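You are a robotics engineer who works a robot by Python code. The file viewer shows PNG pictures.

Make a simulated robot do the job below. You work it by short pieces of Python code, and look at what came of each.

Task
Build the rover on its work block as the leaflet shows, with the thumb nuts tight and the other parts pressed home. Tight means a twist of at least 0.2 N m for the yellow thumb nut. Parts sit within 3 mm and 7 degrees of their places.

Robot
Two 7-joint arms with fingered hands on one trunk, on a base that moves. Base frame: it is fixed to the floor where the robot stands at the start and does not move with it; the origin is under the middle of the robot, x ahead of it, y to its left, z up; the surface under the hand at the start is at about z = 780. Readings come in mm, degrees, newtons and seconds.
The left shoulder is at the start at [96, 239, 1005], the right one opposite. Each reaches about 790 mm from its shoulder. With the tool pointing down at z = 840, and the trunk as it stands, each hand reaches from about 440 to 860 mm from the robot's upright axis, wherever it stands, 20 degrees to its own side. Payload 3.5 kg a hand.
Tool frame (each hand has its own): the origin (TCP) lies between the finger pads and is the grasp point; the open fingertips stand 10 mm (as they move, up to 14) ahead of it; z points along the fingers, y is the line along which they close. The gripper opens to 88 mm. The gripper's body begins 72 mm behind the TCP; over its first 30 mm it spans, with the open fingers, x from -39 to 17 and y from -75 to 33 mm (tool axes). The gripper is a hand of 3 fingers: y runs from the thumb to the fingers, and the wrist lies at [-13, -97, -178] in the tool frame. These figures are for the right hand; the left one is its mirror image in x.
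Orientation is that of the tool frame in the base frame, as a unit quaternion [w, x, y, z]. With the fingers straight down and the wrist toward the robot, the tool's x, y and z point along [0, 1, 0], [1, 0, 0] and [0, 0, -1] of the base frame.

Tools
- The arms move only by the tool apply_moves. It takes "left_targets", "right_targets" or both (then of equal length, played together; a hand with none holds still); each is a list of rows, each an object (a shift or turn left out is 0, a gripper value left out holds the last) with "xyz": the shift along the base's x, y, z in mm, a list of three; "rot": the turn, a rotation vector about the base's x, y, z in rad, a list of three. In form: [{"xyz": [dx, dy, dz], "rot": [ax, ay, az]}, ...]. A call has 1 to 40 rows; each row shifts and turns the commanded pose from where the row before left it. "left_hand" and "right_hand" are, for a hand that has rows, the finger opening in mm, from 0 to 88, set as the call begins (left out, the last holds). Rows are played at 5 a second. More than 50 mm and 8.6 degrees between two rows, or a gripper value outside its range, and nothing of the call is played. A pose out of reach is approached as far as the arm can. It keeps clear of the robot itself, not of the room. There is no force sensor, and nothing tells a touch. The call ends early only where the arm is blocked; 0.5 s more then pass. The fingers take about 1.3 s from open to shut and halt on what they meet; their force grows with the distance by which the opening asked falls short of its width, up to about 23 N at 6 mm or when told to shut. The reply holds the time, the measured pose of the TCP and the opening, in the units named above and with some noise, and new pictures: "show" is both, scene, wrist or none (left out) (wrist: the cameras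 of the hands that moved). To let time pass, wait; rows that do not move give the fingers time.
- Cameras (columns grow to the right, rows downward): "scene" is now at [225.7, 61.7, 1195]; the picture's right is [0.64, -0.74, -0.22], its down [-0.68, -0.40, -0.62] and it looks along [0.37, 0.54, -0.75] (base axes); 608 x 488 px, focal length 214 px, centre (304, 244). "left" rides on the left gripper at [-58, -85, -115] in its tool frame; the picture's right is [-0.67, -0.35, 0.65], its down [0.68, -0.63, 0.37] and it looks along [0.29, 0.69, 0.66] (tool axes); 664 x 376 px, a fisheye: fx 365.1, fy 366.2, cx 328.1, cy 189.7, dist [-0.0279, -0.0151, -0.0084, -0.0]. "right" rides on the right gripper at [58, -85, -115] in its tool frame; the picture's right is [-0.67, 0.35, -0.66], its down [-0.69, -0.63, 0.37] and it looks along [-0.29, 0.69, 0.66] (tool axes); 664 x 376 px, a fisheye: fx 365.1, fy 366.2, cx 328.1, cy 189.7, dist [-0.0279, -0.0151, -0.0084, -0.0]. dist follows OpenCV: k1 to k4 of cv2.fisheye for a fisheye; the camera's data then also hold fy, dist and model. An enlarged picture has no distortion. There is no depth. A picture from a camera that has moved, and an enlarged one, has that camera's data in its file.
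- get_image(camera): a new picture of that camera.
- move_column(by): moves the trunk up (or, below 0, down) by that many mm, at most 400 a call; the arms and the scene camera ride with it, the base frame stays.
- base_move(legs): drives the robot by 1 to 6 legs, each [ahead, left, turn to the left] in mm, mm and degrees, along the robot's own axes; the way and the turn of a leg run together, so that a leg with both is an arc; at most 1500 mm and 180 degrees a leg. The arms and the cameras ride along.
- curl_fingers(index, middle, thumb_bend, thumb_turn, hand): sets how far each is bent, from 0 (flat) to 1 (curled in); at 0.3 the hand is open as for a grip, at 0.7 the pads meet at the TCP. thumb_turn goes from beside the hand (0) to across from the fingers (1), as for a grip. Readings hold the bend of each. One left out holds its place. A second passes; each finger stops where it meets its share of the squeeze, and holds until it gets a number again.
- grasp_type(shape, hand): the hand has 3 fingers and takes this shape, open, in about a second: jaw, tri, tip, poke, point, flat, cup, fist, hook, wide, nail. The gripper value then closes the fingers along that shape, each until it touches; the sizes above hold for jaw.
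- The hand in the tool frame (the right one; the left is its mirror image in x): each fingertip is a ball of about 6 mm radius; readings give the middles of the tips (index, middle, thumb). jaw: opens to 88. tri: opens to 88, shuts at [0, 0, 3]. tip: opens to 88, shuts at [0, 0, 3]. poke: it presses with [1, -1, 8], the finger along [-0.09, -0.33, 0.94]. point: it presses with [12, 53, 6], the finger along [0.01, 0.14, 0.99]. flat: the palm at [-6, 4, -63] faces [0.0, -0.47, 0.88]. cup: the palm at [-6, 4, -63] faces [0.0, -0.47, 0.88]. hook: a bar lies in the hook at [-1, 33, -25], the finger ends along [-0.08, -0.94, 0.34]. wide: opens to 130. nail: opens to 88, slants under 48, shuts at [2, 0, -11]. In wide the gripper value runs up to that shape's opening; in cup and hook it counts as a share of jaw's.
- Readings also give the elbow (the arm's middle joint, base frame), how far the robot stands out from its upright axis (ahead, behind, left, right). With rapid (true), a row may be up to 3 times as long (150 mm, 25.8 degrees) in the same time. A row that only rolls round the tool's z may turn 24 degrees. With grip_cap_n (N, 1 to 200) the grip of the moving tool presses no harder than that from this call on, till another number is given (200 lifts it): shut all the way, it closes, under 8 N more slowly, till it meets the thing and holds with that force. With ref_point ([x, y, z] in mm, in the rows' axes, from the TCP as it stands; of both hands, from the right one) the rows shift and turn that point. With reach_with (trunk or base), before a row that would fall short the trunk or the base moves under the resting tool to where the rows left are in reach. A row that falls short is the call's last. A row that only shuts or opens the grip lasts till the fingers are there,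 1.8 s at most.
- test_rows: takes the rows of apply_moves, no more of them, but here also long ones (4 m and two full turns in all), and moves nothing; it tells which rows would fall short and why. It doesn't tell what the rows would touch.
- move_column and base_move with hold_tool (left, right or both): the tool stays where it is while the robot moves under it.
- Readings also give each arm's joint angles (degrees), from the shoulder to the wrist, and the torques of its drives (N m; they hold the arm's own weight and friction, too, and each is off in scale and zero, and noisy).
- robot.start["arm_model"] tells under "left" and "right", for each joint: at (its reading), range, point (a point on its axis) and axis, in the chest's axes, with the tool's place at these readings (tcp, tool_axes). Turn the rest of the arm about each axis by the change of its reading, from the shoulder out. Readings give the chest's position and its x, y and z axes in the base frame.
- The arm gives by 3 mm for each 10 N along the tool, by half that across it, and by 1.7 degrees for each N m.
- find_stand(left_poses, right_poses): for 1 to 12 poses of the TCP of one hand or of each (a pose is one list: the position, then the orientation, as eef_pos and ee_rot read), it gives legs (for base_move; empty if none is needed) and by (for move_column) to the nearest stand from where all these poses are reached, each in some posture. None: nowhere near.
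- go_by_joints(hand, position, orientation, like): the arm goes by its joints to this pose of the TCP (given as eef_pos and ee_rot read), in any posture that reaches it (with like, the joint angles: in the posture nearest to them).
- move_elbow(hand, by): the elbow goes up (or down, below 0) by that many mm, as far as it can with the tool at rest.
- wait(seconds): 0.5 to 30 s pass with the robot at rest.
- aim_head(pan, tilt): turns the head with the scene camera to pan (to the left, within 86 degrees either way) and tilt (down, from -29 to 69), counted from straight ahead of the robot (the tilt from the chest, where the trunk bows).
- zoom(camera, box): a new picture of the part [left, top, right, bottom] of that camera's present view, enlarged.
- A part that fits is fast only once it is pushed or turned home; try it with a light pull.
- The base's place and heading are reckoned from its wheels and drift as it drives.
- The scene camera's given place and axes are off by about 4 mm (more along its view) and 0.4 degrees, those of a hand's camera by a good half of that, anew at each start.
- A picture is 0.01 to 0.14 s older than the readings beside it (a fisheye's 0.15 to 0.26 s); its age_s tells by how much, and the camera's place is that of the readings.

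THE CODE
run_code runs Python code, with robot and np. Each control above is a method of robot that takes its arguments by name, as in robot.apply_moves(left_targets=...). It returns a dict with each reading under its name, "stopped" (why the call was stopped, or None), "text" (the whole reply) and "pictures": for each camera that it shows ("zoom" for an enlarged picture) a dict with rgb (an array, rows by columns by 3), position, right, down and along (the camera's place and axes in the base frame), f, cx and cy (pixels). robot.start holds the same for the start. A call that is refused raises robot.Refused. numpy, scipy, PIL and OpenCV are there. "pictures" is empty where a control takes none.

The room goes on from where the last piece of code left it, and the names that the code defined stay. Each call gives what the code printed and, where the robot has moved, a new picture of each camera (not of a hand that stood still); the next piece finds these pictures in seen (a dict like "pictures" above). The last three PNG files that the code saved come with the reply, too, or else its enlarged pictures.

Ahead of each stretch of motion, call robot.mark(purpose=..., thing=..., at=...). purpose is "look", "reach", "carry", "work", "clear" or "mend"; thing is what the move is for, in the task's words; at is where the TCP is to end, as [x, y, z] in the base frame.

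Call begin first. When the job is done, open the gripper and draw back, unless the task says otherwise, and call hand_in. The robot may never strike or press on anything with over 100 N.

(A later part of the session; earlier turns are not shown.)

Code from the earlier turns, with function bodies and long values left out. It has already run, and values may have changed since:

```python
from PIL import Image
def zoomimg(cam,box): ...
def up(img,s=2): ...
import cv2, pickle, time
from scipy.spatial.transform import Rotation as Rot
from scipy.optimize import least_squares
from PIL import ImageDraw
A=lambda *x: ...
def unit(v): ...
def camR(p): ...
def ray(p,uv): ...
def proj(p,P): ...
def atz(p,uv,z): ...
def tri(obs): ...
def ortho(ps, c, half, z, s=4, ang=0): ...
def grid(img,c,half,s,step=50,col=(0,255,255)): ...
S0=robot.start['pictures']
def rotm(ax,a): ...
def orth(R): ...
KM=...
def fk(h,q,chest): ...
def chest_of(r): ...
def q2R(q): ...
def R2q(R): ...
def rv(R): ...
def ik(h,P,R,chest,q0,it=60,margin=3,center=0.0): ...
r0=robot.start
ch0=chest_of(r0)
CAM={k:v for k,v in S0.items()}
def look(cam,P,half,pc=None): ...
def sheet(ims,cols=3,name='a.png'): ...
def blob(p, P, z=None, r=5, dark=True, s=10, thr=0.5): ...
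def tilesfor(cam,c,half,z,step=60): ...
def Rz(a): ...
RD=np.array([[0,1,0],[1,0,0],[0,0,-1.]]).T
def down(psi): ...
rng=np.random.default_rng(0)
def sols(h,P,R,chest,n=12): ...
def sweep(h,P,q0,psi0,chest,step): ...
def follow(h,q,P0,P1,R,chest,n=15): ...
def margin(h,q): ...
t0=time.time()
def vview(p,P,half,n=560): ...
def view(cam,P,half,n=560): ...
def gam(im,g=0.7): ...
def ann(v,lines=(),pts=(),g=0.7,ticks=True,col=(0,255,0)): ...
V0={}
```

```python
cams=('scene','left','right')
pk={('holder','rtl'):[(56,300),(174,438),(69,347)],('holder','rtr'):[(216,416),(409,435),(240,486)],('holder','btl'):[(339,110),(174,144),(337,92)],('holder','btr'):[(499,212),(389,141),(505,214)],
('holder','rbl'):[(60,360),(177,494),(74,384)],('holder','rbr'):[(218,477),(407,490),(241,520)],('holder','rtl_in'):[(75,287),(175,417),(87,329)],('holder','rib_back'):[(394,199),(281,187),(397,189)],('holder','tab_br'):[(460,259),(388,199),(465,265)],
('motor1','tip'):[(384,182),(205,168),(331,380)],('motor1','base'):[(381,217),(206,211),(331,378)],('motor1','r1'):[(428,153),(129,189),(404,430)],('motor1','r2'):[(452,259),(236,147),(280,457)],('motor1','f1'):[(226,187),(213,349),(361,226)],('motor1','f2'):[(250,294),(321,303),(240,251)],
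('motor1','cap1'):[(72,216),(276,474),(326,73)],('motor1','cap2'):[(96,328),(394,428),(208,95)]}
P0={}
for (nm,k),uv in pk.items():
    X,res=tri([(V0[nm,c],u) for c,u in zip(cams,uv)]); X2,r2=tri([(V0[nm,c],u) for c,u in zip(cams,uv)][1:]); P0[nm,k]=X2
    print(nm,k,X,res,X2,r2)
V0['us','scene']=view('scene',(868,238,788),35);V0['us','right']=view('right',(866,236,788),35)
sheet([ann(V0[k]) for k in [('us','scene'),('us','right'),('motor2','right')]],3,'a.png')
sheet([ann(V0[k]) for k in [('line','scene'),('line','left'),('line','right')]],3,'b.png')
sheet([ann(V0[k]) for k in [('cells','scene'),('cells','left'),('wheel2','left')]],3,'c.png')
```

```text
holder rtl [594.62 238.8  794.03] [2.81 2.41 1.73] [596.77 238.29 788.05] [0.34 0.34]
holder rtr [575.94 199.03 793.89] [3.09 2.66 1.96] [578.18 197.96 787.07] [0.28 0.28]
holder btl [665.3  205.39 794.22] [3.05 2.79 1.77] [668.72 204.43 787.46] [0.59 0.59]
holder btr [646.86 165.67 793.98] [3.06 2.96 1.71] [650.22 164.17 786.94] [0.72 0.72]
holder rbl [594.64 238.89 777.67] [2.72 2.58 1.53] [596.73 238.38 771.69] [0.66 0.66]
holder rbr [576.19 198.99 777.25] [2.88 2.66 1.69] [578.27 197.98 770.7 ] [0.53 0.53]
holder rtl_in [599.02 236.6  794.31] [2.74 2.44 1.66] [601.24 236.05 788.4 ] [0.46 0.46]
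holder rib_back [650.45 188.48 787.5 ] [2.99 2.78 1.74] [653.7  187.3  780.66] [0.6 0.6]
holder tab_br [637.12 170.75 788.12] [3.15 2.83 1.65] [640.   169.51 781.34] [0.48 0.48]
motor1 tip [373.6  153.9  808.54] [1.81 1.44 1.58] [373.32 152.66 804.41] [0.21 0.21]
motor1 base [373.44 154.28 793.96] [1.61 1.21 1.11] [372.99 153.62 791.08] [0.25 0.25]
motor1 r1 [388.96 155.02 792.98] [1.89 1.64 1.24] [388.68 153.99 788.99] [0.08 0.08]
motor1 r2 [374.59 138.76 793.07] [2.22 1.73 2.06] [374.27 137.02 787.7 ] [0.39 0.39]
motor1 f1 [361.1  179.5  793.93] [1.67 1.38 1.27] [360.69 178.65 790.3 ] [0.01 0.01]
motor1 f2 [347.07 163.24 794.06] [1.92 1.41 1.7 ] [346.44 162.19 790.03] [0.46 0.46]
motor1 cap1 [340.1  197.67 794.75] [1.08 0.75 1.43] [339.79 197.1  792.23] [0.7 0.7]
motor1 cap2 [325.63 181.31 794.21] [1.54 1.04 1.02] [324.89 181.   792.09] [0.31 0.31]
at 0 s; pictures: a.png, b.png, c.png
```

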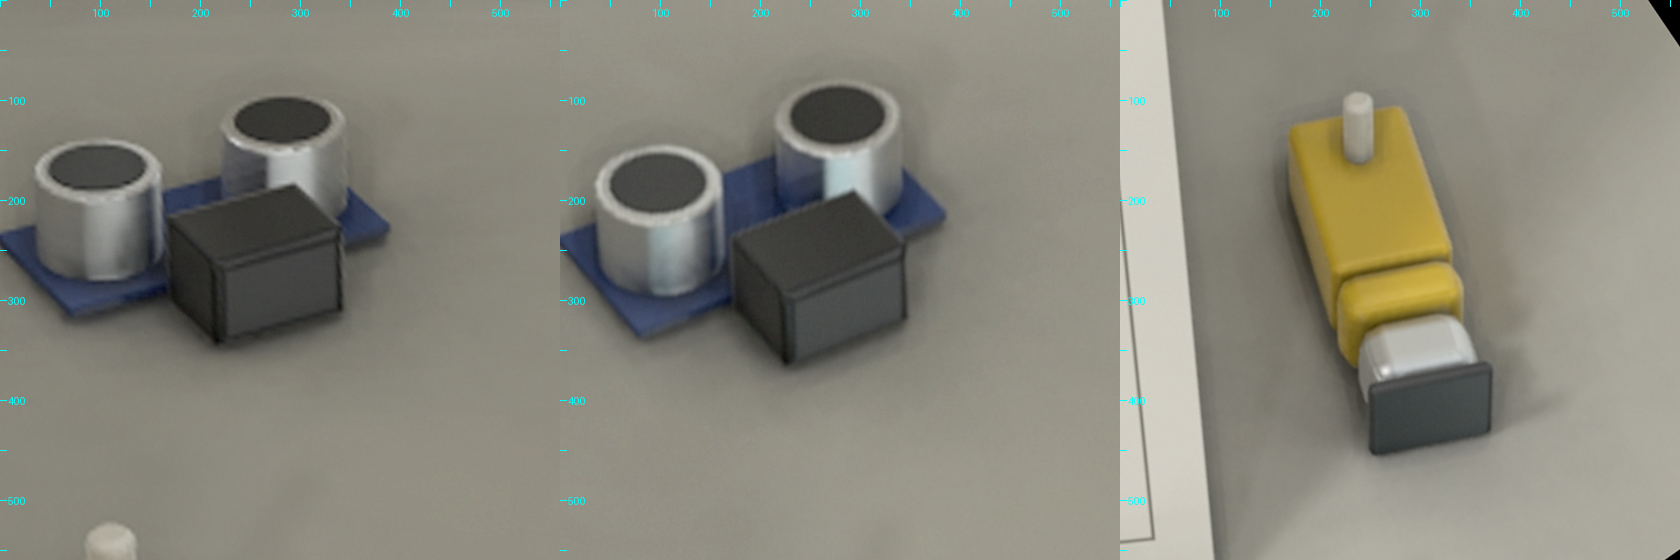

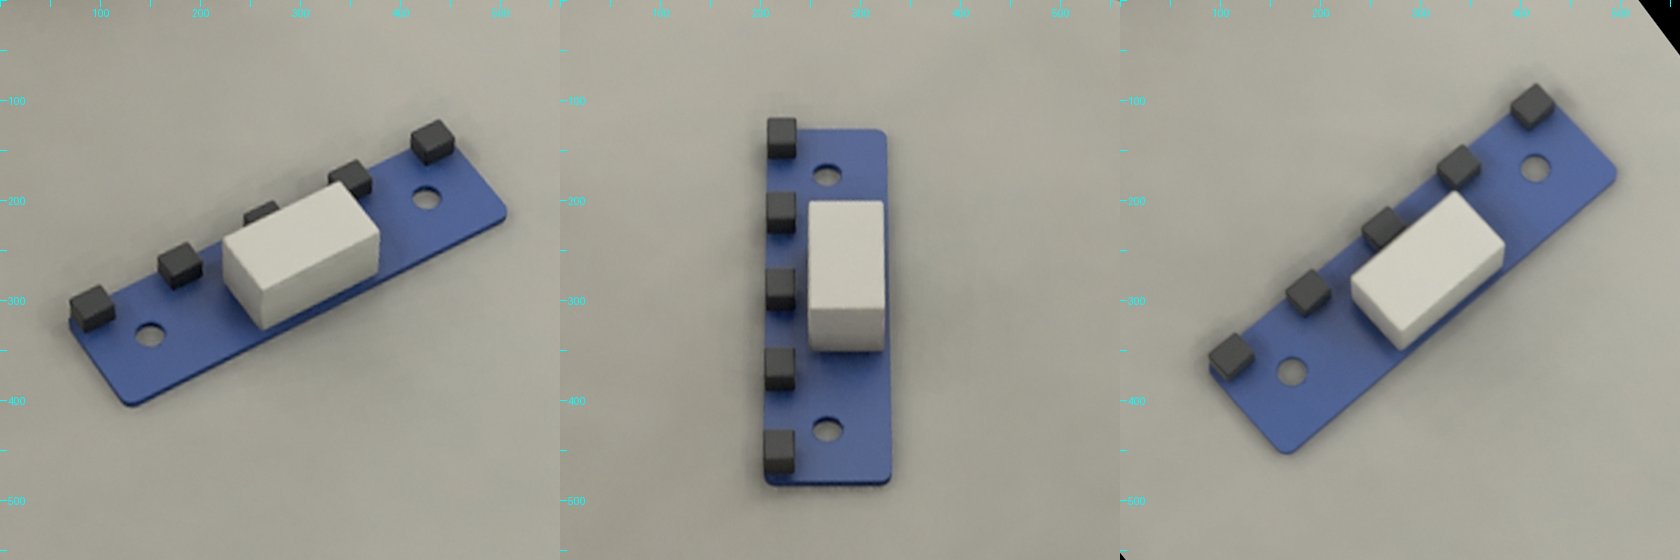

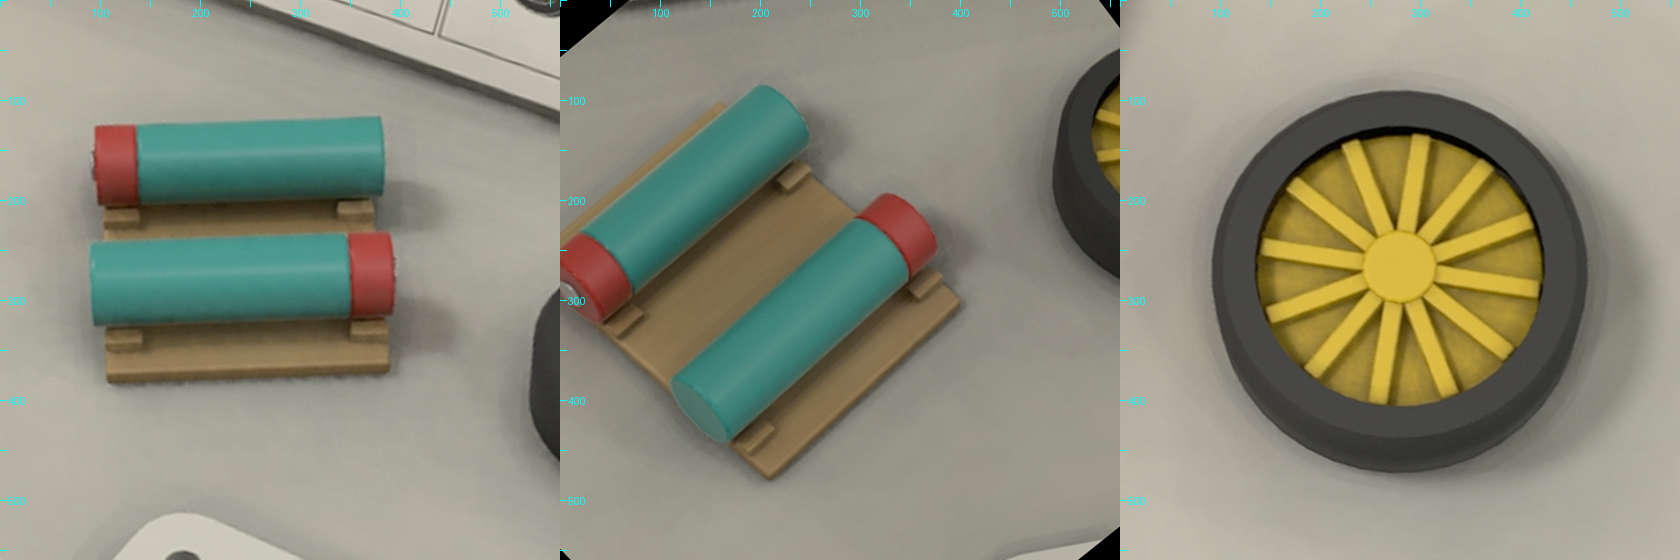

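```python
EPOCH=0; CC={c:np.zeros(6) for c in cams}; EP={0:np.zeros(3)}; OBS=[]; PTS={}
def tag(p,cam):
    if 'R0' not in p: p['pos0']=A(p['position']); p['R0']=camR(p); p['Rv']=np.eye(3); p['ep']=EPOCH; p['cam']=cam
    return recal(p)
def campose(cam,pos0,R0,ep,CC_=None,EP_=None):
    c=(CC_ or CC)[cam]; e=(EP_ or EP)[ep]; Q=Rz(e[2])
    return Q@(pos0+R0@c[:3]-A(300,400,0))+A(300+e[0],400+e[1],0), Q@R0@Rot.from_rotvec(np.radians(c[3:])).as_matrix()
def recal(p):
    pos,R=campose(p['cam'],p['pos0'],p['R0'],p['ep']); R=R@p['Rv']
    p['position']=pos; p['right'],p['down'],p['along']=R.T; return p
def zoomimg(cam,box):
    return tag(dict(robot.zoom(camera=cam,box=[float(b) for b in box])['pictures']['zoom']),cam)
def snap(*cs):
    for c in cs or cams: CAM[c]=tag(dict(robot.get_image(camera=c)['pictures'][c]),c)
def view(cam,P,half,n=560):
    p=look(cam,P,half*1.25); v=vview(p,P,half,n)
    v.update(pos0=p['pos0'],R0=p['R0'],ep=p['ep'],cam=cam,Rv=camR(p).T@camR(v)); return v
for c in cams: CAM[c]=tag(dict(S0[c]),c)
for (nm,c),v in V0.items(): v.update(pos0=CAM[c]['pos0'],R0=CAM[c]['R0'],ep=0,cam=c,Rv=CAM[c]['R0'].T@camR(v))
def addobs(name,p,uv,sig=0.3):
    d=p['Rv']@(camR(p).T@ray(p,uv)); OBS.append(dict(n=name,cam=p['cam'],pos0=p['pos0'],R0=p['R0'],ep=p['ep'],d=d,sig=sig))
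for (nm,k),uv in pk.items():
    if k in('r1','r2','f1','f2','cap1','cap2'): continue
    for c,u in zip(cams,uv): addobs(nm+'_'+k,V0[nm,c],u,0.35)
    PTS[nm+'_'+k]=P0[nm,k]
for k,uv in dict(h1=[(150,334),(267,429),(172,371)],h2=[(426,197),(267,175),(415,168)]).items():
    for c,u in zip(cams,uv): addobs('line_'+k,V0['line',c],u,0.2)
    PTS['line_'+k]=tri([(V0['line',c],u) for c,u in zip(cams,uv)])[0]
def ring(p,P,r0,R=None,s=10,sign=1):
    # finds the middle of a round mark by its radial symmetry, in the plane of P
    R=R or r0+7; im=ortho(p,P,R,P[2],s).astype(np.float32).mean(2); im=cv2.GaussianBlur(im,(0,0),2)
    gx=cv2.Sobel(im,cv2.CV_32F,1,0); gy=cv2.Sobel(im,cv2.CV_32F,0,1)
    m=int(r0*s+10); yy,xx=np.mgrid[-m:m+1,-m:m+1].astype(np.float32); rr=np.hypot(xx,yy)+1e-6; w=np.exp(-((rr-r0*s)/2.5)**2/2)
    sc=sign*(cv2.filter2D(gx,-1,w*xx/rr)+cv2.filter2D(gy,-1,w*yy/rr)); sc[:m]=0;sc[-m:]=0;sc[:,:m]=0;sc[:,-m:]=0
    y,x=np.unravel_index(sc.argmax(),sc.shape); X=A(P[0]+R-(y+.5)/s,P[1]+R-(x+.5)/s,P[2])
    return proj(p,X),X,sc.max()/w.sum()
LM={'deck_a':((491,262,783),3.2,1),'deck_b':((419,236,783),3.2,1),'deck_c':((449,375,783),3.2,1),'deck_d':((378,349,783),3.2,1),
'brd_a':((361,265,781),3.8,-1),'brd_b':((321,250,781),3.8,-1),'brd_c':((335,336,781),3.8,-1),'brd_d':((295,321,781),3.8,-1)}
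for n,(P,r,sg) in LM.items():
    PTS[n]=A(P)
    for c in cams:
        uv=proj(CAM[c],A(P))
        if not(5<uv[0]<CAM[c]['rgb'].shape[1]-5): continue
        p=look(c,P,16); u,X,sc=ring(p,A(P),r,sign=sg); print(n,c,X,round(sc,1)); addobs(n,p,u,0.15)
for i in range(3):
    g=robot.get_image(camera='right'); print(g['pictures']['right']['position'],g['pictures']['right']['along']*100)
print(g.keys())
```

```text
deck_a scene [493.95 264.65 783.  ] 56.9
deck_a left [488.75 259.85 783.  ] 51.6
deck_a right [488.85 260.15 783.  ] 77.0
deck_b scene [421.75 237.95 783.  ] 56.1
deck_b left [417.85 234.05 783.  ] 58.8
deck_b right [417.65 234.25 783.  ] 74.5
deck_c scene [451.85 379.65 783.  ] 48.5
deck_c left [447.55 372.75 783.  ] 75.4
deck_d scene [379.75 352.85 783.  ] 57.6
deck_d left [376.65 346.95 783.  ] 84.4
brd_a scene [363.45 269.65 781.  ] 84.9
brd_a left [360.25 261.95 781.  ] 76.4
brd_b scene [322.85 254.35 781.  ] 86.7
brd_b left [320.15 247.15 781.  ] 82.4
brd_c scene [336.55 341.75 781.  ] 85.7
brd_c left [333.95 332.75 781.  ] 82.5
brd_d scene [295.85 326.35 781.  ] 81.6
brd_d left [293.85 317.85 781.  ] 85.1
[ 378.1  131.3 1238.7] [ 69.21 -28.57 -66.28]
[ 378.1  131.3 1238.7] [ 69.21 -28.57 -66.28]
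[ 378.1  131.3 1238.7] [ 69.21 -28.57 -66.28]
dict_keys(['stopped', 'text', 'taken', 'pictures'])
at 0 s; pictures: 123_zoom.png, 124_zoom.png, 125_zoom.png
```

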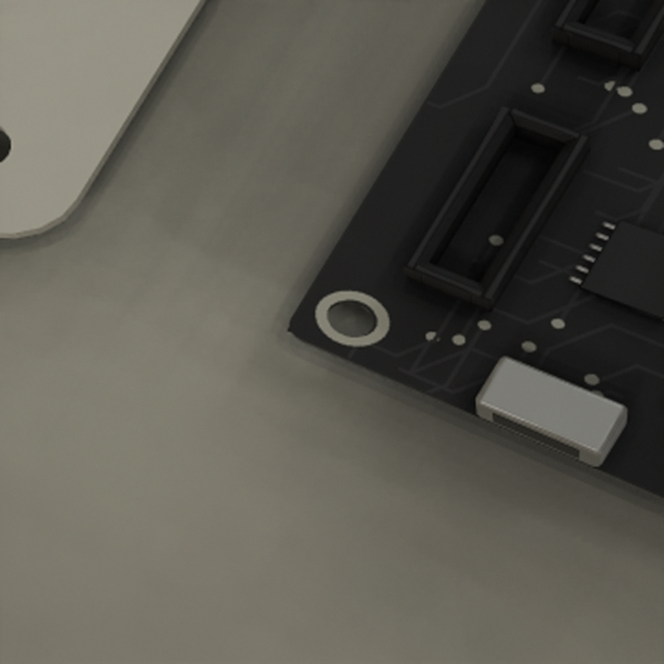

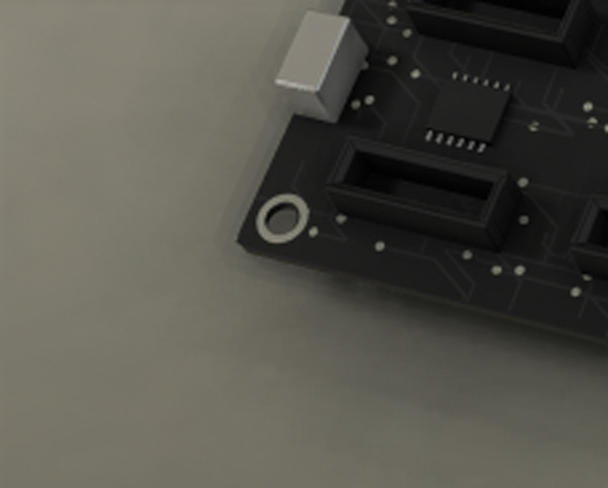

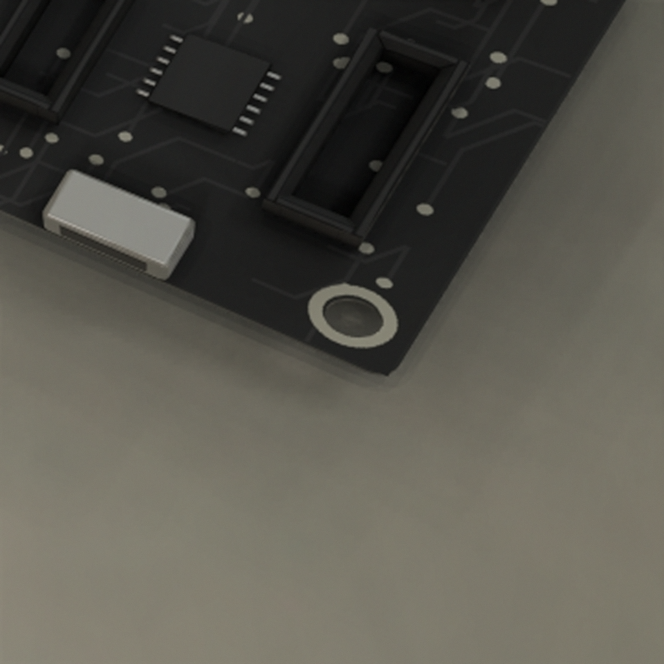

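```python
def tiny(): Image.new('RGB',(8,8)).save('a.png')
def nsopt(h,P,R,ch,q,n=4):
    lo,hi=KM[h]['rng'].T
    q,e,pts=ik(h,P,R,ch,q,it=25)
    for i in range(n):
        if e>1: break
        p,Rt,J,_=fk(h,q,ch); nv=np.linalg.svd(J*A(1,1,1,200,200,200)[:,None])[2][-1]
        cost=lambda q:(((q-(lo+hi)/2)/((hi-lo)/2))**10).sum()
        best=min([(cost(q+s*nv),s) for s in (-6,-2,0,2,6)])[1]
        if best==0: break
        q2,e2,pts2=ik(h,P,R,ch,np.clip(q+best*nv,lo+3,hi-3),it=10)
        if e2<1: q,e,pts=q2,e2,pts2
    return q,e,pts
def yawrange(h,P,ch,psi0=130):
    P=A(P); best=None
    for q0 in ([100,55,-75,85,-85,100,65],[90,40,-80,50,-85,100,65],[100,20,-90,40,-85,100,65]):
        q,e,pts=nsopt(h,P,down(psi0),ch,A(q0),10)
        if e<1: best=q;break
    if best is None: return None
    out=[]
    for st in (-10,10):
        q=best; psi=psi0
        while abs(psi-psi0)<400:
            q2,e,pts=nsopt(h,P,down(psi+st),ch,q)
            if e>1: break
            q=q2; psi+=st
        out.append(psi)
    return out
for dz in (0,120):
    ch=(ch0[0]+A(0,0,dz),ch0[1]); print('dz',dz)
    for x in (400,470,540,650,760,860):
        print(x,[ (y,yawrange('right',(x,y,825),ch,100)) for y in (200,100,0,-150,-300,-450)])
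# mirror check
qr=A(100,55,-75,85,-85,100,65); cI=(np.zeros(3),np.eye(3))
print(fk('right',qr,cI)[0]); print(fk('left',qr,cI)[0],fk('left',qr*A(1,1,-1,1,-1,-1,-1),cI)[0])
tiny()
```

```text
dz 0
400 [(200, [80, 190]), (100, [80, 440]), (0, [70, 440]), (-150, [70, 310]), (-300, [40, 270]), (-450, [-100, 360])]
470 [(200, [70, 150]), (100, [70, 430]), (0, [60, 430]), (-150, [40, 410]), (-300, [20, 380]), (-450, [-90, 360])]
540 [(200, [50, 120]), (100, [-60, 150]), (0, [-70, 420]), (-150, [60, 400]), (-300, [20, 380]), (-450, [20, 360])]
650 [(200, None), (100, None), (0, [40, 110]), (-150, [40, 130]), (-300, [30, 110]), (-450, None)]
760 [(200, None), (100, None), (0, None), (-150, None), (-300, None), (-450, None)]
860 [(200, None), (100, None), (0, None), (-150, None), (-300, None), (-450, None)]
dz 120
400 [(200, [80, 170]), (100, [80, 500]), (0, [70, 370]), (-150, [50, 330]), (-300, [20, 300]), (-450, [-80, 280])]
470 [(200, [70, 140]), (100, [70, 500]), (0, [60, 380]), (-150, [50, 340]), (-300, [20, 310]), (-450, [20, 370])]
540 [(200, [60, 110]), (100, [60, 140]), (0, [60, 500]), (-150, [40, 500]), (-300, [-60, 390]), (-450, [20, 370])]
650 [(200, None), (100, None), (0, [40, 100]), (-150, [-110, 110]), (-300, [30, 100]), (-450, None)]
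760 [(200, None), (100, None), (0, None), (-150, None), (-300, None), (-450, None)]
860 [(200, None), (100, None), (0, None), (-150, None), (-300, None), (-450, None)]
[ 494.14 -117.72  -25.37]
[493.84 114.82 -24.79] [243.07 646.59 422.23]
at 0 s; pictures: a.png
```

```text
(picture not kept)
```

```python
for k,uv in dict(e1=[(97,167),(98,183)],e2=[(282,120),(277,115)],f1=[(217,343),(226,364)],f2=[(342,310),(347,318)],b1=[(73,318),(83,338)],b2=[(389,230),(385,214)]).items():
    z=789 if k[0]=='e' else 775
    print(k,atz(V0['us','right'],uv[1],z))
print('m2',atz(V0['motor2','right'],(238,155),792),atz(V0['motor2','right'],(310,373),793))
def pose(P,R): return [float(x) for x in P]+R2q(R)
for nm,P,psis in [('us',(875,240,785),(-50,130)),('m2',(755,218,785),(15,105,-75,195)),('holder',(622,202,785),(155,-25))]:
    for psi in psis:
        print(nm,psi,robot.find_stand(right_poses=[pose(P,down(psi))])['text'].replace('\n',' '))
# reach of the model by heading
for psi in (-90,-60,-30,0,30,60,90,120):
    x=900
    while x>500 and not sols('right',(x,-240,790),down(psi),ch0,n=5): x-=20
    S=sols('right',(x-20,-240,790),down(psi),ch0,n=14)
    print(psi,x,[ (q.round().astype(int).tolist()) for q,_ in S[:3]])
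tiny()
```

```text
e1 [878.06 262.28 789.  ]
e2 [895.91 242.81 789.  ]
f1 [863.15 242.37 775.  ]
f2 [874.79 229.14 775.  ]
b1 [864.07 261.19 775.  ]
b2 [895.5  228.33 775.  ]
m2 [772.68 229.26 792.  ] [724.71 205.02 793.  ]
us -50 legs: [[150.0, 300.0, 0.0], [0.0, 0.0, 30.0]] by: 0.0
us 130 legs: [[750.0, -75.0, 0.0], [0.0, 0.0, 15.0]] by: 0.0
m2 15 legs: [[75.0, 75.0, 0.0], [0.0, 0.0, 15.0]] by: -100.0
m2 105 legs: [[75.0, 75.0, 0.0], [0.0, 0.0, 30.0]] by: -100.0
m2 -75 legs: [[150.0, 300.0, 0.0], [0.0, 0.0, 15.0]] by: 0.0
m2 195 legs: [[150.0, 150.0, 0.0], [0.0, 0.0, 60.0]] by: 0.0
holder 155 legs: [[75.0, 0.0, 0.0], [0.0, 0.0, 30.0]] by: -100.0
holder -25 legs: [[75.0, 150.0, 0.0]] by: 0.0
-90 720 [[87, 20, -20, 44, 114, 154, -145], [119, 30, -129, 45, -105, 102, -89], [106, 35, -89, 45, -153, 124, -102]]
-60 760 [[87, 29, -36, 50, 59, -121, 123], [124, -1, 144, 50, 11, 56, -132], [82, 16, -4, 50, 123, 121, -155]]
-30 800 [[85, 30, -28, 47, 48, -94, 79], [94, 39, -63, 47, -156, 84, -141], [122, 32, -144, 47, -77, 47, -124]]
0 800 [[91, 46, -60, 51, -135, 67, -169], [94, 0, 68, 52, 119, 80, 133], [87, 5, 47, 51, 2, -86, 9]]
30 780 [[96, 52, -77, 50, 118, -55, -1], [79, 37, -18, 49, -148, 83, 136], [120, 13, 141, 49, 81, 66, 85]]
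60 740 [[105, 54, -100, 47, -50, 62, 100], [82, 19, 34, 47, 161, 120, 72], [95, 9, 77, 47, 118, 120, 54]]
90 680 [[116, 52, -129, 52, -25, 78, 58], [117, 51, -133, 52, -22, 78, 56], [80, 48, -36, 51, -116, 108, 71]]
120 640 [[119, 14, 140, 50, 31, 131, -20], [91, 52, -65, 50, 161, -118, -62], [115, 50, -127, 50, -160, -99, -90]]
at 0 s; pictures: scene, a.png
```

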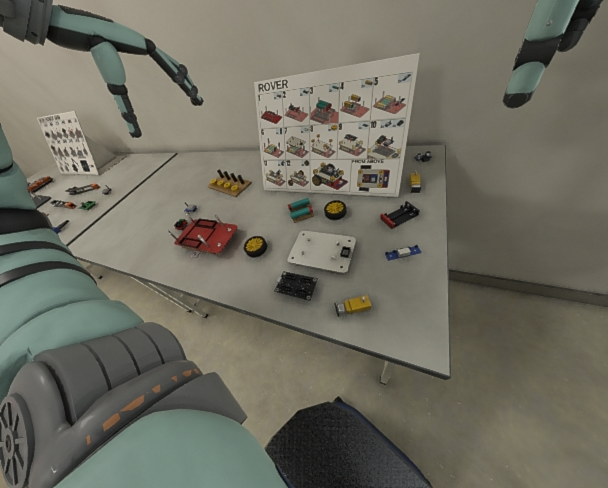

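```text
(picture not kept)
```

```python
def yawrange(h,P,ch,psi0=30,seeds=([60,40,-30,100,80,-100,60],[85,30,-30,50,60,-90,30],[40,20,-20,110,50,-100,30])):
    P=A(P); best=None; sg=1 if h=='right' else -1
    for q0 in seeds:
        q,e,pts=nsopt(h,P,down(sg*psi0),ch,A(q0),10)
        if e<1 and q[5]<0: best=q;break
    if best is None: return None
    out=[]; ez=[]
    for st in (-10,10):
        q=best; psi=psi0
        while abs(psi-psi0)<300:
            q2,e,pts=nsopt(h,P,down(sg*(psi+st)),ch,q)
            if e>1: break
            q=q2; psi+=st
            if -30<psi<120: ez.append(pts[3][2])
        out.append(psi)
    return out+[int(min(ez or [0]))]
for nm,ch in [('0',ch0),('+100',(ch0[0]+A(0,0,100),ch0[1])),('+200',(ch0[0]+A(0,0,200),ch0[1])),('+100 upright',(ch0[0]+A(-70,0,100),np.eye(3)))]:
    print(nm)
    for x in (400,470,540,650,740):
        print(x,[ (y,yawrange('right',(x,y,825),ch)) for y in (150,50,-50,-200,-350)])
a=zoomimg('scene',[180,330,480,488]); b=zoomimg('left',[560,160,664,376])
sheet([gam(a['rgb']),gam(b['rgb'])],2)
```

```text
0
400 [(150, [-50, 180, 917]), (50, [-50, 170, 916]), (-50, None), (-200, None), (-350, [10, 110, 931])]
470 [(150, [-50, 180, 912]), (50, [-60, 160, 901]), (-50, [-80, 160, 907]), (-200, [-40, 130, 889]), (-350, [-70, 110, 909])]
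540 [(150, [-60, 140, 928]), (50, [-70, 160, 901]), (-50, [-80, 150, 901]), (-200, [-70, 130, 907]), (-350, [-80, 110, 897])]
650 [(150, [-20, 80, 975]), (50, [-60, 100, 923]), (-50, [-80, 120, 908]), (-200, [-100, 120, 900]), (-350, [-110, 100, 901])]
740 [(150, None), (50, [-10, 50, 986]), (-50, [-50, 60, 943]), (-200, [-70, 70, 924]), (-350, [-80, 50, 928])]
+100
400 [(150, [-40, 230, 968]), (50, [0, 330, 930]), (-50, [-40, 330, 798]), (-200, None), (-350, [-50, 290, 966])]
470 [(150, [-60, 170, 970]), (50, [-70, 210, 944]), (-50, [-20, 330, 918]), (-200, [-30, 310, 891]), (-350, [-60, 280, 949])]
540 [(150, [-60, 130, 988]), (50, [-70, 170, 947]), (-50, [-70, 190, 941]), (-200, [-40, 300, 944]), (-350, [-70, 150, 939])]
650 [(150, [-10, 70, 1036]), (50, [-50, 100, 983]), (-50, [-90, 110, 955]), (-200, [-100, 120, 944]), (-350, [-120, 90, 946])]
740 [(150, None), (50, [0, 30, 1051]), (-50, [-40, 60, 1003]), (-200, [-70, 60, 976]), (-350, [-80, 40, 977])]
+200
400 [(150, [-30, 190, 956]), (50, [-50, 330, 906]), (-50, [-70, 330, 894]), (-200, [-100, 330, 902]), (-350, [-150, 300, 970])]
470 [(150, [-40, 150, 1006]), (50, [-60, 310, 929]), (-50, [-80, 310, 904]), (-200, [-110, 320, 900]), (-350, [-180, 280, 986])]
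540 [(150, [-40, 110, 1059]), (50, [-70, 140, 971]), (-50, [-80, 290, 929]), (-200, [-120, 280, 923]), (-350, [-160, 260, 986])]
650 [(150, [20, 40, 1102]), (50, [-40, 80, 1061]), (-50, [-70, 90, 1005]), (-200, [-100, 100, 982]), (-350, [-110, 70, 1002])]
740 [(150, None), (50, None), (-50, [-20, 30, 1088]), (-200, [-50, 40, 1049]), (-350, None)]
+100 upright
400 [(150, [-50, 160, 994]), (50, [-20, 320, 952]), (-50, [-20, 320, 930]), (-200, [-30, 310, 887]), (-350, [-60, 280, 957])]
470 [(150, [-50, 120, 1011]), (50, [-70, 160, 962]), (-50, [-80, 310, 947]), (-200, [-40, 300, 947]), (-350, [-70, 270, 945])]
540 [(150, [-20, 90, 1036]), (50, [-70, 110, 986]), (-50, [-80, 130, 954]), (-200, [-90, 160, 947]), (-350, [-110, 120, 947])]
650 [(150, None), (50, [-10, 50, 1052]), (-50, [-50, 60, 1009]), (-200, [-80, 70, 974]), (-350, [-80, 50, 976])]
740 [(150, None), (50, None), (-50, None), (-200, None), (-350, None)]
at 0 s; pictures: a.png
```

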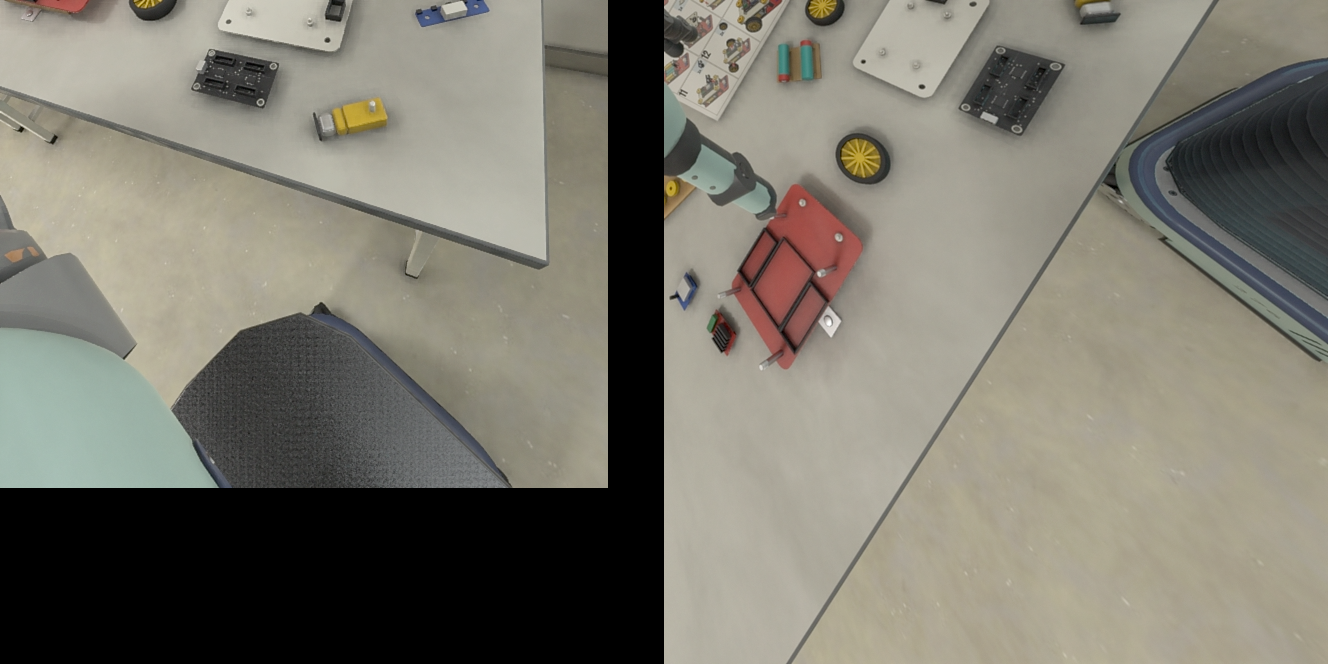

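```python
sc=CAM['scene']; B1=atz(sc,(264,190),779); B2=atz(sc,(399,196),779); e=unit(B1-B2); print(B1,B2)
def onplane(p,uv,P,n): d=ray(p,uv); return p['position']+d*((A(P)-p['position'])@n)/(d@n)
T2=onplane(sc,(420,53),B2,e); T1=onplane(sc,(254,82),B1,e); print(T1,T2)
LEAF=np.array([B1,B2,T2,T1])
ST={}
def upd(r):
    ST.update({k:v for k,v in r.items() if k not in('pictures','text')})
    if r.get('stopped'): print('STOPPED:',r['stopped'])
    for c,p in r.get('pictures',{}).items():
        if c in cams: CAM[c]=tag(dict(p),c)
    return r
upd(robot.start)
robot.mark(purpose='reach',thing='work block with the chassis',at=[285,575,1220])
r=upd(robot.move_column(by=100)); print(r['text'])
tiny()
```

```text
[541.36 644.92 779.  ] [696.08 238.24 779.  ]
[ 687.06  700.35 1048.09] [ 764.76  264.36 1064.51]
t: 1.8
left_eef_pos: [344.7, 443.9, 1215.1]
left_ee_rot: [-0.002, 0.708, 0.707, 0.0]
left_gripper_width: 87.6
left_shape: jaw
left_bend: [0.3, 0.3, 0.3, 0.97]
left_fingertips: [[-4.7, 48.7, 2.5], [8.4, 50.4, 2.9], [-0.2, -49.9, 1.2]]
left_joint angles: [-30.1, 98.5, 88.9, 105.6, 145.2, -122.7, 64.0]
left_joint torques: [2.91, 7.5, 4.64, -1.18, -0.14, 0.21, 0.06]
left_elbow: [57.4, 533.6, 1196.0]
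right_eef_pos: [464.1, 74.0, 1222.7]
right_ee_rot: [-0.002, 0.707, 0.707, -0.002]
right_gripper_width: 87.6
right_shape: jaw
right_bend: [0.3, 0.3, 0.3, 0.97]
right_fingertips: [[5.6, 49.5, 1.8], [-8.6, 50.6, 3.0], [-0.2, -50.1, 1.2]]
right_joint angles: [150.3, 34.5, -93.7, 82.7, -103.1, 96.8, -131.8]
right_joint torques: [10.22, 6.03, 4.48, -3.13, -0.4, -0.3, -0.04]
right_elbow: [268.8, -213.3, 1383.2]
trunk travel left (down, up): [-200.0, 255.0]
robot x, y, heading: [-0.5, -2.4, -0.1]
stands out: [528.0, 230.0, 601.0, 292.0]
chest position: [26.2, 1.5, 1119.2]
chest axes: [[0.9841, -0.0004, -0.1774], [0.0, 1.0, -0.002], [0.1774, 0.002, 0.9841]]
head pan, tilt: [42.3, 36.2]
at 2 s; pictures: scene, right, left, a.png
```

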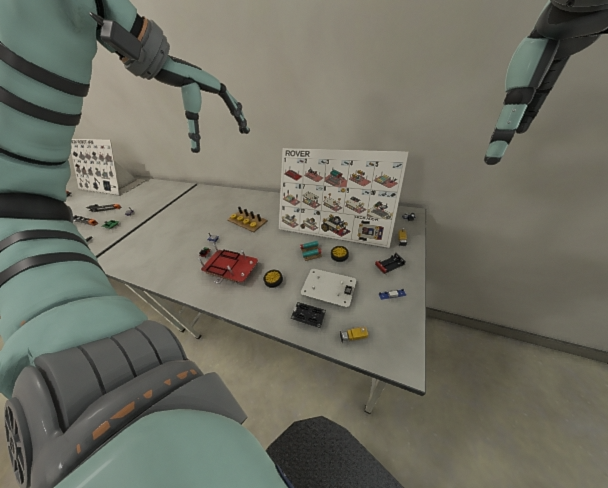

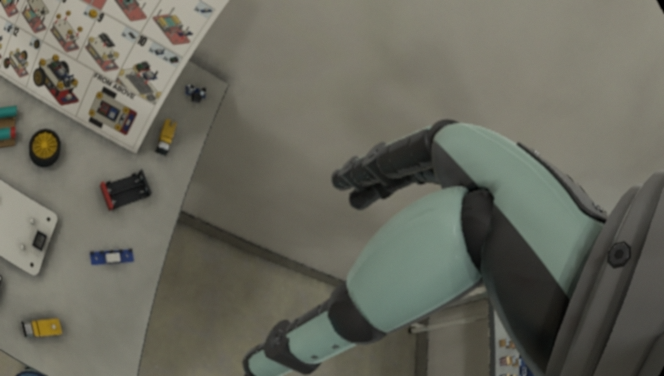

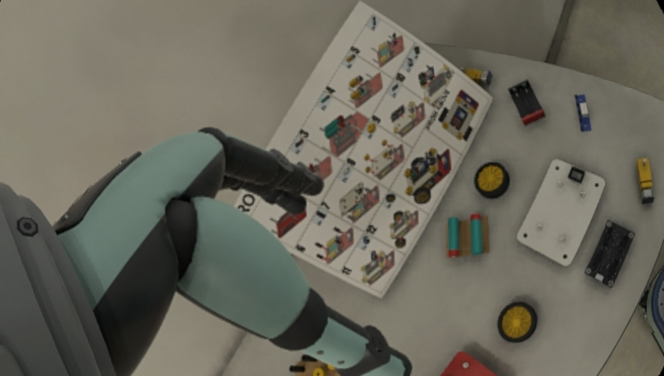

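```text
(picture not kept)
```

```python
RING={n:(r,sg) for n,(P,r,sg) in LM.items()}; RING['line_h1']=(2.5,-1); RING['line_h2']=(2.5,-1)
def inview(c,P,m=12):
    uv=proj(CAM[c],A(P)); H,W=CAM[c]['rgb'].shape[:2]
    return m<uv[0]<W-m and m<uv[1]<H-m and (A(P)-CAM[c]['position'])@CAM[c]['along']>0
def sight(cs=cams,names=None,R=7,minsc=25,verbose=True):
    for c in cs:
        line=[]
        for n in names or RING:
            P=PTS[n]; r,sg=RING[n]
            if not inview(c,P): continue
            if ray(CAM[c],proj(CAM[c],P))[2]>-0.35: continue
            p=look(c,P,r+R+4); u,X,sc=ring(p,P,r,R=r+R+1,sign=sg); d=X-P
            ok=sc>minsc and np.abs(d).max()<R-0.5
            if ok: addobs(n,p,u,0.15+np.linalg.norm(P-p['position'])/5000)
            line.append('%s%s(%.1f,%.1f|%d)'%('' if ok else '!',n,d[0],d[1],sc))
        if verbose: print(c,' '.join(line))
SHOT={}
def ba(level=(),shots=True,verbose=True,use=None):
    O=[o for o in OBS if use is None or use(o)]
    cnt={}
    for o in O: cnt[o['n']]=cnt.get(o['n'],0)+1
    names=[n for n in cnt if cnt[n]>1]; O=[o for o in O if cnt[o['n']]>1]
    eps=[e for e in EP if e!=EPOCH]; sh=sorted({(o['cam'],o['ep'])+tuple(o['pos0']) for o in O})
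    si=np.array([sh.index((o['cam'],o['ep'])+tuple(o['pos0'])) for o in O]); ni=np.array([names.index(o['n']) for o in O])
    ci=np.array([cams.index(o['cam']) for o in O]); ei=np.array([eps.index(o['ep']) if o['ep'] in eps else len(eps) for o in O])
    pos0=np.array([o['pos0'] for o in O]); R0=np.array([o['R0'] for o in O]); D=np.array([o['d'] for o in O]); sg=np.array([o['sig'] for o in O])
    x0=np.r_[np.concatenate([CC[c] for c in cams]),np.concatenate([EP[e] for e in eps]+[np.zeros(0)]),np.zeros(6*len(sh)),np.concatenate([PTS[n] for n in names])]
    a=18; b=a+3*len(eps); c_=b+6*len(sh); pri=np.r_[3,3,5,.4,.4,.4,2,2,3,.25,.25,.25,2,2,3,.25,.25,.25]
    shp=np.concatenate([A(.3,.3,.3,.05,.05,.05) for s in sh])
    def f(x,full=False):
        C=x[:a].reshape(3,6)[ci]+x[b:c_].reshape(-1,6)[si]; E=np.vstack([x[a:b].reshape(-1,3),np.zeros((1,3))])[ei]; X=x[c_:].reshape(-1,3)
        Q=Rot.from_euler('z',E[:,2:3],degrees=True)
        pos=Q.apply(pos0+np.einsum('nij,nj->ni',R0,C[:,:3])-A(300,400,0))+A(300,400,0)+np.c_[E[:,:2],np.zeros(len(E))]
        d=Q.apply(np.einsum('nij,nj->ni',R0,Rot.from_rotvec(np.radians(C[:,3:])).apply(D)))
        r=np.cross(X[ni]-pos,d)
        if full: return np.linalg.norm(r,axis=1)
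        r=r/sg[:,None]; nr=np.linalg.norm(r,axis=1,keepdims=True); r=r/(1+(nr/3)**2)**.25
        lv=[]
        for g in level:
            g=[names.index(n) for n in g if n in names]
            if g: lv+=list((X[g,2]-X[g,2].mean())/0.15)
        return np.r_[r.ravel(),x[:a]/pri,x[a:b]/np.tile([20,20,2],len(eps)),x[b:c_]/shp,lv]
    s=least_squares(f,x0,method='lm' if len(x0)<400 else 'trf',x_scale='jac',max_nfev=30*len(x0)); x=s.x
    for k,c in enumerate(cams): CC[c]=x[6*k:6*k+6].copy()
    for k,e in enumerate(eps): EP[e]=x[a+3*k:a+3*k+3].copy()
    for k,n in enumerate(names): PTS[n]=x[c_+3*k:c_+3*k+3].copy()
    for p in CAM.values(): recal(p)
    r=f(x,True); sd=np.sqrt(np.diag(np.linalg.pinv(s.jac.T@s.jac)))
    for k,s_ in enumerate(sh): SHOT[s_]=x[b+6*k:b+6*k+6]
    if verbose:
        for k,c in enumerate(cams): print(c,CC[c],'+-',sd[6*k:6*k+6])
        print('EP',EP,'rms',np.sqrt((r**2).mean()).round(2),'shot rms',np.sqrt((x[b:c_].reshape(-1,6)**2).mean(0)),'bad',[(O[i]['n'],O[i]['cam'],r[i].round(1)) for i in np.argsort(-r)[:5]])
    return dict(zip(names,sd[c_:].reshape(-1,3)))
LEVEL=[['deck_a','deck_b','deck_c','deck_d'],['brd_a','brd_b','brd_c','brd_d','line_h1','line_h2']]
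snap(); ba(LEVEL); sight(); sd=ba(LEVEL)
print({n:PTS[n] for n in RING})
tiny()
```

```text
scene [-1.52 -0.84  5.96  0.6   0.28 -0.73] +- [1.95 2.09 2.06 0.18 0.17 0.14]
left [ 0.29 -1.53  0.56  1.12  0.48 -0.88] +- [1.72 1.79 1.95 0.15 0.19 0.15]
right [-0.34  0.7  -2.1   0.45 -0.09  0.03] +- [1.73 1.63 2.01 0.18 0.21 0.18]
EP {0: array([0., 0., 0.])} rms 0.46 shot rms [0.01 0.02 0.02 0.03 0.01 0.02] bad [('line_h1', 'left', np.float64(1.6)), ('deck_d', 'scene', np.float64(1.4)), ('line_h1', 'scene', np.float64(1.4)), ('brd_a', 'scene', np.float64(1.0)), ('line_h2', 'scene', np.float64(0.8))]
scene deck_a(4.2,2.6|74) deck_b(3.3,1.8|76) deck_c(3.2,3.1|72) deck_d(2.2,1.6|77) brd_a(2.9,2.9|67) brd_b(2.7,2.2|66) brd_c(2.2,2.6|67) brd_d(2.1,2.2|66) !line_h1(5.1,4.2|9) !line_h2(-6.9,6.9|20)
left !deck_a(6.9,-2.5|35) !deck_b(6.9,-2.5|74) !deck_c(6.9,-1.4|63) !deck_d(6.8,-1.6|98) brd_a(6.4,-2.4|63) brd_b(6.1,-2.5|61) brd_c(6.4,-2.1|64) brd_d(6.2,-1.8|70) !line_h1(3.6,5.1|10) line_h2(1.8,3.8|35)
right deck_a(5.2,0.7|98) deck_b(5.1,0.4|94) !line_h1(-4.8,-6.9|7) !line_h2(-7.0,6.3|25)
scene [-0.4   0.8   3.55  0.16  0.06 -0.36] +- [1.79 1.73 1.84 0.14 0.15 0.14]
left [-1.49 -0.44 -0.71  0.6   0.92 -0.56] +- [1.62 1.56 1.9  0.15 0.16 0.15]
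right [ 0.2   1.4  -1.46  0.03 -0.47 -0.2 ] +- [1.65 1.62 1.88 0.17 0.18 0.16]
EP {0: array([0., 0., 0.])} rms 1.07 shot rms [0.15 0.48 0.32 0.1  0.07 0.08] bad [('line_h2', 'left', np.float64(7.7)), ('line_h1', 'left', np.float64(2.6)), ('line_h1', 'scene', np.float64(2.1)), ('line_h2', 'scene', np.float64(1.8)), ('line_h2', 'left', np.float64(1.1))]
{'deck_a': array([480.08, 254.86, 806.57]), 'deck_b': array([412.41, 229.87, 806.34]), 'deck_c': array([440.34, 362.97, 806.34]), 'deck_d': array([372.69, 337.94, 806.16]), 'brd_a': array([356.99, 257.91, 805.5 ]), 'brd_b': array([318.83, 243.64, 805.42]), 'brd_c': array([331.81, 325.61, 805.34]), 'brd_d': array([293.69, 311.37, 805.16]), 'line_h1': array([493.3 , 163.21, 805.11]), 'line_h2': array([529.69, 130.57, 805.07])}
at 2 s; pictures: a.png
```

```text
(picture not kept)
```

```python
import inspect
p0s={c:tuple(S0[c]['position']) for c in cams}
OBS[:]=[o for o in OBS if tuple(o['pos0'])==p0s[o['cam']]]
for c in cams: CC[c]=np.zeros(6)
def retri():
    for n in {o['n'] for o in OBS}:
        M=np.zeros((3,3)); b=np.zeros(3); k=0
        for o in OBS:
            if o['n']!=n: continue
            pos,R=campose(o['cam'],o['pos0'],o['R0'],o['ep']); d=R@o['d']; Q=np.eye(3)-np.outer(d,d); M+=Q; b+=Q@pos; k+=1
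        if k>1: PTS[n]=np.linalg.solve(M,b)
retri()
def ba(level=(),verbose=True,use=None,shs=(.3,.05)):
    O=[o for o in OBS if use is None or use(o)]
    cnt={}
    for o in O: cnt[o['n']]=cnt.get(o['n'],0)+1
    names=[n for n in cnt if cnt[n]>1]; O=[o for o in O if cnt[o['n']]>1]
    eps=[e for e in EP if e!=EPOCH]; sh=sorted({(o['cam'],o['ep'])+tuple(o['pos0']) for o in O})
    si=np.array([sh.index((o['cam'],o['ep'])+tuple(o['pos0'])) for o in O]); ni=np.array([names.index(o['n']) for o in O])
    ci=np.array([cams.index(o['cam']) for o in O]); ei=np.array([eps.index(o['ep']) if o['ep'] in eps else len(eps) for o in O])
    pos0=np.array([o['pos0'] for o in O]); R0=np.array([o['R0'] for o in O]); D=np.array([o['d'] for o in O]); sg=np.array([o['sig'] for o in O])
    d0=np.array([np.linalg.norm(PTS[o['n']]-o['pos0']) for o in O])
    x0=np.r_[np.concatenate([CC[c] for c in cams]),np.concatenate([EP[e] for e in eps]+[np.zeros(0)]),np.zeros(6*len(sh)),np.concatenate([PTS[n] for n in names])]
    a=18; b=a+3*len(eps); c_=b+6*len(sh); pri=np.r_[3,3,5,.35,.35,.35,2,2,3,.2,.2,.2,2,2,3,.2,.2,.2]
    shp=np.concatenate([np.r_[[shs[0]]*3,[shs[1]]*3] for s in sh])
    def f(x,full=False):
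        C=x[:a].reshape(3,6)[ci]+x[b:c_].reshape(-1,6)[si]; E=np.vstack([x[a:b].reshape(-1,3),np.zeros((1,3))])[ei]; X=x[c_:].reshape(-1,3)
        Q=Rot.from_euler('z',E[:,2:3],degrees=True)
        pos=Q.apply(pos0+np.einsum('nij,nj->ni',R0,C[:,:3])-A(300,400,0))+A(300,400,0)+np.c_[E[:,:2],np.zeros(len(E))]
        d=Q.apply(np.einsum('nij,nj->ni',R0,Rot.from_rotvec(np.radians(C[:,3:])).apply(D)))
        w=X[ni]-pos; r=np.cross(w,d)*(d0/np.linalg.norm(w,axis=1))[:,None]
        if full: return np.linalg.norm(r,axis=1)
        r=r/sg[:,None]; nr=np.linalg.norm(r,axis=1,keepdims=True); r=r/(1+(nr/2.5)**2)**.25
        lv=[]
        for g in level:
            g=[names.index(n) for n in g if n in names]
            if g: lv+=list((X[g,2]-X[g,2].mean())/0.3)
        return np.r_[r.ravel(),x[:a]/pri,x[a:b]/np.tile([20,20,2],len(eps)),x[b:c_]/shp,lv]
    s=least_squares(f,x0,method='trf',x_scale='jac',max_nfev=25); x=s.x
    for k,c in enumerate(cams): CC[c]=x[6*k:6*k+6].copy()
    for k,e in enumerate(eps): EP[e]=x[a+3*k:a+3*k+3].copy()
    for k,n in enumerate(names): PTS[n]=x[c_+3*k:c_+3*k+3].copy()
    for p in CAM.values(): recal(p)
    r=f(x,True); sd=np.sqrt(np.diag(np.linalg.pinv(s.jac.T@s.jac)))
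    for k,s_ in enumerate(sh): SHOT[s_]=x[b+6*k:b+6*k+6]
    for o,ri in zip(O,r): o['res']=ri
    if verbose:
        for k,c in enumerate(cams): print(c,CC[c],'+-',sd[6*k:6*k+6])
        print('EP',EP,'rms',np.sqrt((r**2).mean()).round(2),'shot rms',np.sqrt((x[b:c_].reshape(-1,6)**2).mean(0)),'bad',[(O[i]['n'],O[i]['cam'],float(r[i].round(1))) for i in np.argsort(-r)[:5]])
    return dict(zip(names,sd[c_:].reshape(-1,3)))
LEVEL=[['deck_a','deck_b','deck_c','deck_d'],['brd_a','brd_b','brd_c','brd_d'],['line_h1','line_h2'],['holder_rtl','holder_rtr','holder_btl','holder_btr']]
ba(LEVEL); sight(); sd=ba(LEVEL)
for n in PTS: print(n,PTS[n],sd[n])
tiny()
```

```text
scene [ 0.01  1.21  3.   -0.23  0.17  0.15] +- [1.92 2.05 2.03 0.17 0.15 0.13]
left [-0.52 -0.51 -1.63  0.07 -0.02 -0.11] +- [1.69 1.78 1.93 0.14 0.16 0.14]
right [-0.25 -0.12  0.64  0.   -0.05 -0.  ] +- [1.71 1.58 2.   0.15 0.17 0.15]
EP {0: array([0., 0., 0.])} rms 0.15 shot rms [0.01 0.01 0.01 0.   0.   0.  ] bad [('motor1_base', 'right', 0.4), ('holder_rtr', 'scene', 0.4), ('holder_rtr', 'right', 0.3), ('motor1_base', 'scene', 0.3), ('motor1_tip', 'right', 0.3)]
scene deck_a(-0.2,-1.4|65) deck_b(0.3,-1.2|67) deck_c(0.2,-2.2|65) deck_d(0.8,-1.9|67) brd_a(0.7,-1.3|77) brd_b(0.9,-1.3|81) brd_c(0.9,-1.8|80) brd_d(1.2,-1.6|81) !line_h1(-1.7,-1.3|9) !line_h2(-2.1,-1.0|9)
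left deck_a(4.8,0.8|64) deck_b(4.8,0.8|77) deck_c(4.6,0.4|88) deck_d(4.8,0.4|88) brd_a(4.9,0.6|80) brd_b(5.1,0.4|83) brd_c(4.9,0.4|79) brd_d(4.9,0.4|94) !line_h1(0.1,6.9|8) !line_h2(-7.0,2.2|32)
right deck_a(3.9,-1.2|93) deck_b(4.4,-1.0|85) !line_h1(-6.9,6.7|6) !line_h2(2.5,-0.3|5)
scene [-0.87 -0.54  4.32 -0.26  0.03  0.22] +- [1.73 1.65 1.81 0.13 0.13 0.13]
left [ 0.02 -2.06 -1.56 -0.09  0.34 -0.  ] +- [1.58 1.52 1.87 0.13 0.14 0.13]
right [-1.02 -0.27  0.07 -0.19 -0.44 -0.08] +- [1.6  1.56 1.85 0.14 0.15 0.14]
EP {0: array([0., 0., 0.])} rms 0.15 shot rms [0.22 0.3  0.33 0.06 0.1  0.05] bad [('deck_b', 'right', 0.4), ('motor1_base', 'right', 0.4), ('holder_rtr', 'scene', 0.4), ('holder_rtr', 'right', 0.3), ('motor1_base', 'scene', 0.3)]
holder_rtl [589.03 237.71 798.57] [2.44 1.72 2.75]
holder_rtr [570.54 198.53 798.62] [2.36 1.71 2.75]
holder_btl [658.58 204.81 798.57] [2.73 1.79 2.77]
holder_btr [640.26 165.7  798.61] [2.65 1.8  2.77]
holder_rbl [588.98 237.79 782.44] [2.47 1.74 2.85]
holder_rbr [570.56 198.47 782.49] [2.4  1.73 2.84]
holder_rtl_in [593.42 235.56 798.75] [2.47 1.73 2.77]
holder_rib_back [643.84 188.15 792.11] [2.7  1.79 2.87]
holder_tab_br [630.58 170.7  792.94] [2.64 1.79 2.85]
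motor1_tip [370.97 154.12 815.28] [1.81 1.63 2.55]
motor1_base [370.74 154.49 801.02] [1.82 1.64 2.62]
line_h1 [500.01 165.21 783.51] [2.12 1.69 2.73]
line_h2 [538.38 130.52 783.53] [2.26 1.76 2.76]
deck_a [483.77 258.93 793.57] [2.06 1.64 2.63]
deck_b [414.44 233.62 793.57] [1.89 1.6  2.6 ]
deck_c [443.43 369.6  793.65] [1.99 1.74 2.63]
deck_d [374.13 344.33 793.61] [1.84 1.67 2.59]
brd_a [356.98 262.18 796.03] [1.79 1.59 2.54]
brd_b [318.17 247.76 796.09] [1.75 1.58 2.53]
brd_c [331.47 330.96 796.05] [1.78 1.64 2.54]
brd_d [292.61 316.48 796.11] [1.74 1.62 2.52]
at 2 s; pictures: a.png
```

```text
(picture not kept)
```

```python
robot.mark(purpose='reach',thing='work block with the chassis',at=[315,650,1222])
r=upd(robot.base_move(legs=[[-20,437,20.1]])); EPOCH=1; EP[1]=np.zeros(3)
print({k:r[k] for k in ('robot x, y, heading','chest position','stands out','left_eef_pos','right_eef_pos')})
robot.mark(purpose='look',thing='chassis and parts',at=ST['right_eef_pos'])
r=upd(robot.aim_head(pan=-12,tilt=52)); print(r['text'])
snap(); sight(); tiny()
```

```text
{'robot x, y, heading': [-97.4, 440.8, 20.0], 'chest position': [-76.6, 450.3, 1119.1], 'stands out': [525.0, 230.0, 602.0, 291.0], 'left_eef_pos': [73.4, 974.8, 1216.5], 'right_eef_pos': [310.0, 665.9, 1223.0]}
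t: 6.6
left_eef_pos: [75.0, 972.9, 1215.4]
left_ee_rot: [-0.001, 0.578, 0.816, 0.001]
left_gripper_width: 87.6
left_shape: jaw
left_bend: [0.3, 0.3, 0.3, 0.97]
left_fingertips: [[-4.7, 48.7, 2.5], [8.4, 50.4, 2.9], [-0.2, -49.9, 1.2]]
left_joint angles: [-30.0, 98.4, 89.2, 105.7, 145.3, -122.9, 64.2]
left_joint torques: [2.42, 7.42, 4.34, -1.48, -0.12, 0.17, 0.03]
left_elbow: [-220.0, 959.8, 1190.3]
right_eef_pos: [311.0, 662.8, 1225.0]
right_ee_rot: [0.0, 0.576, 0.817, 0.0]
right_gripper_width: 87.6
right_shape: jaw
right_bend: [0.3, 0.3, 0.3, 0.97]
right_fingertips: [[5.6, 49.5, 1.8], [-8.6, 50.6, 3.0], [-0.2, -50.1, 1.2]]
right_joint angles: [150.5, 34.6, -93.7, 82.8, -103.1, 96.8, -131.8]
right_joint torques: [9.68, 6.5, 4.1, -3.52, -0.3, -0.18, -0.06]
right_elbow: [227.3, 329.2, 1382.3]
trunk travel left (down, up): [-197.0, 257.0]
robot x, y, heading: [-97.3, 440.7, 20.0]
stands out: [526.0, 230.0, 601.0, 292.0]
chest position: [-75.4, 450.8, 1118.4]
chest axes: [[0.9271, 0.3307, -0.1765], [-0.3363, 0.9418, -0.0018], [0.1656, 0.0611, 0.9843]]
head pan, tilt: [-12.0, 52.1]
scene !deck_a(-1.9,6.8|59) !deck_b(-1.9,6.9|59) !deck_c(-1.2,6.8|67) !deck_d(-1.4,6.9|64) !brd_a(-1.8,6.9|16) !brd_b(-2.3,6.9|9) !brd_c(-1.8,6.9|31) !brd_d(2.4,4.2|15) !line_h1(1.4,6.2|6) !line_h2(7.0,1.7|13)
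left 
right
at 7 s; pictures: scene, right, left, a.png
```

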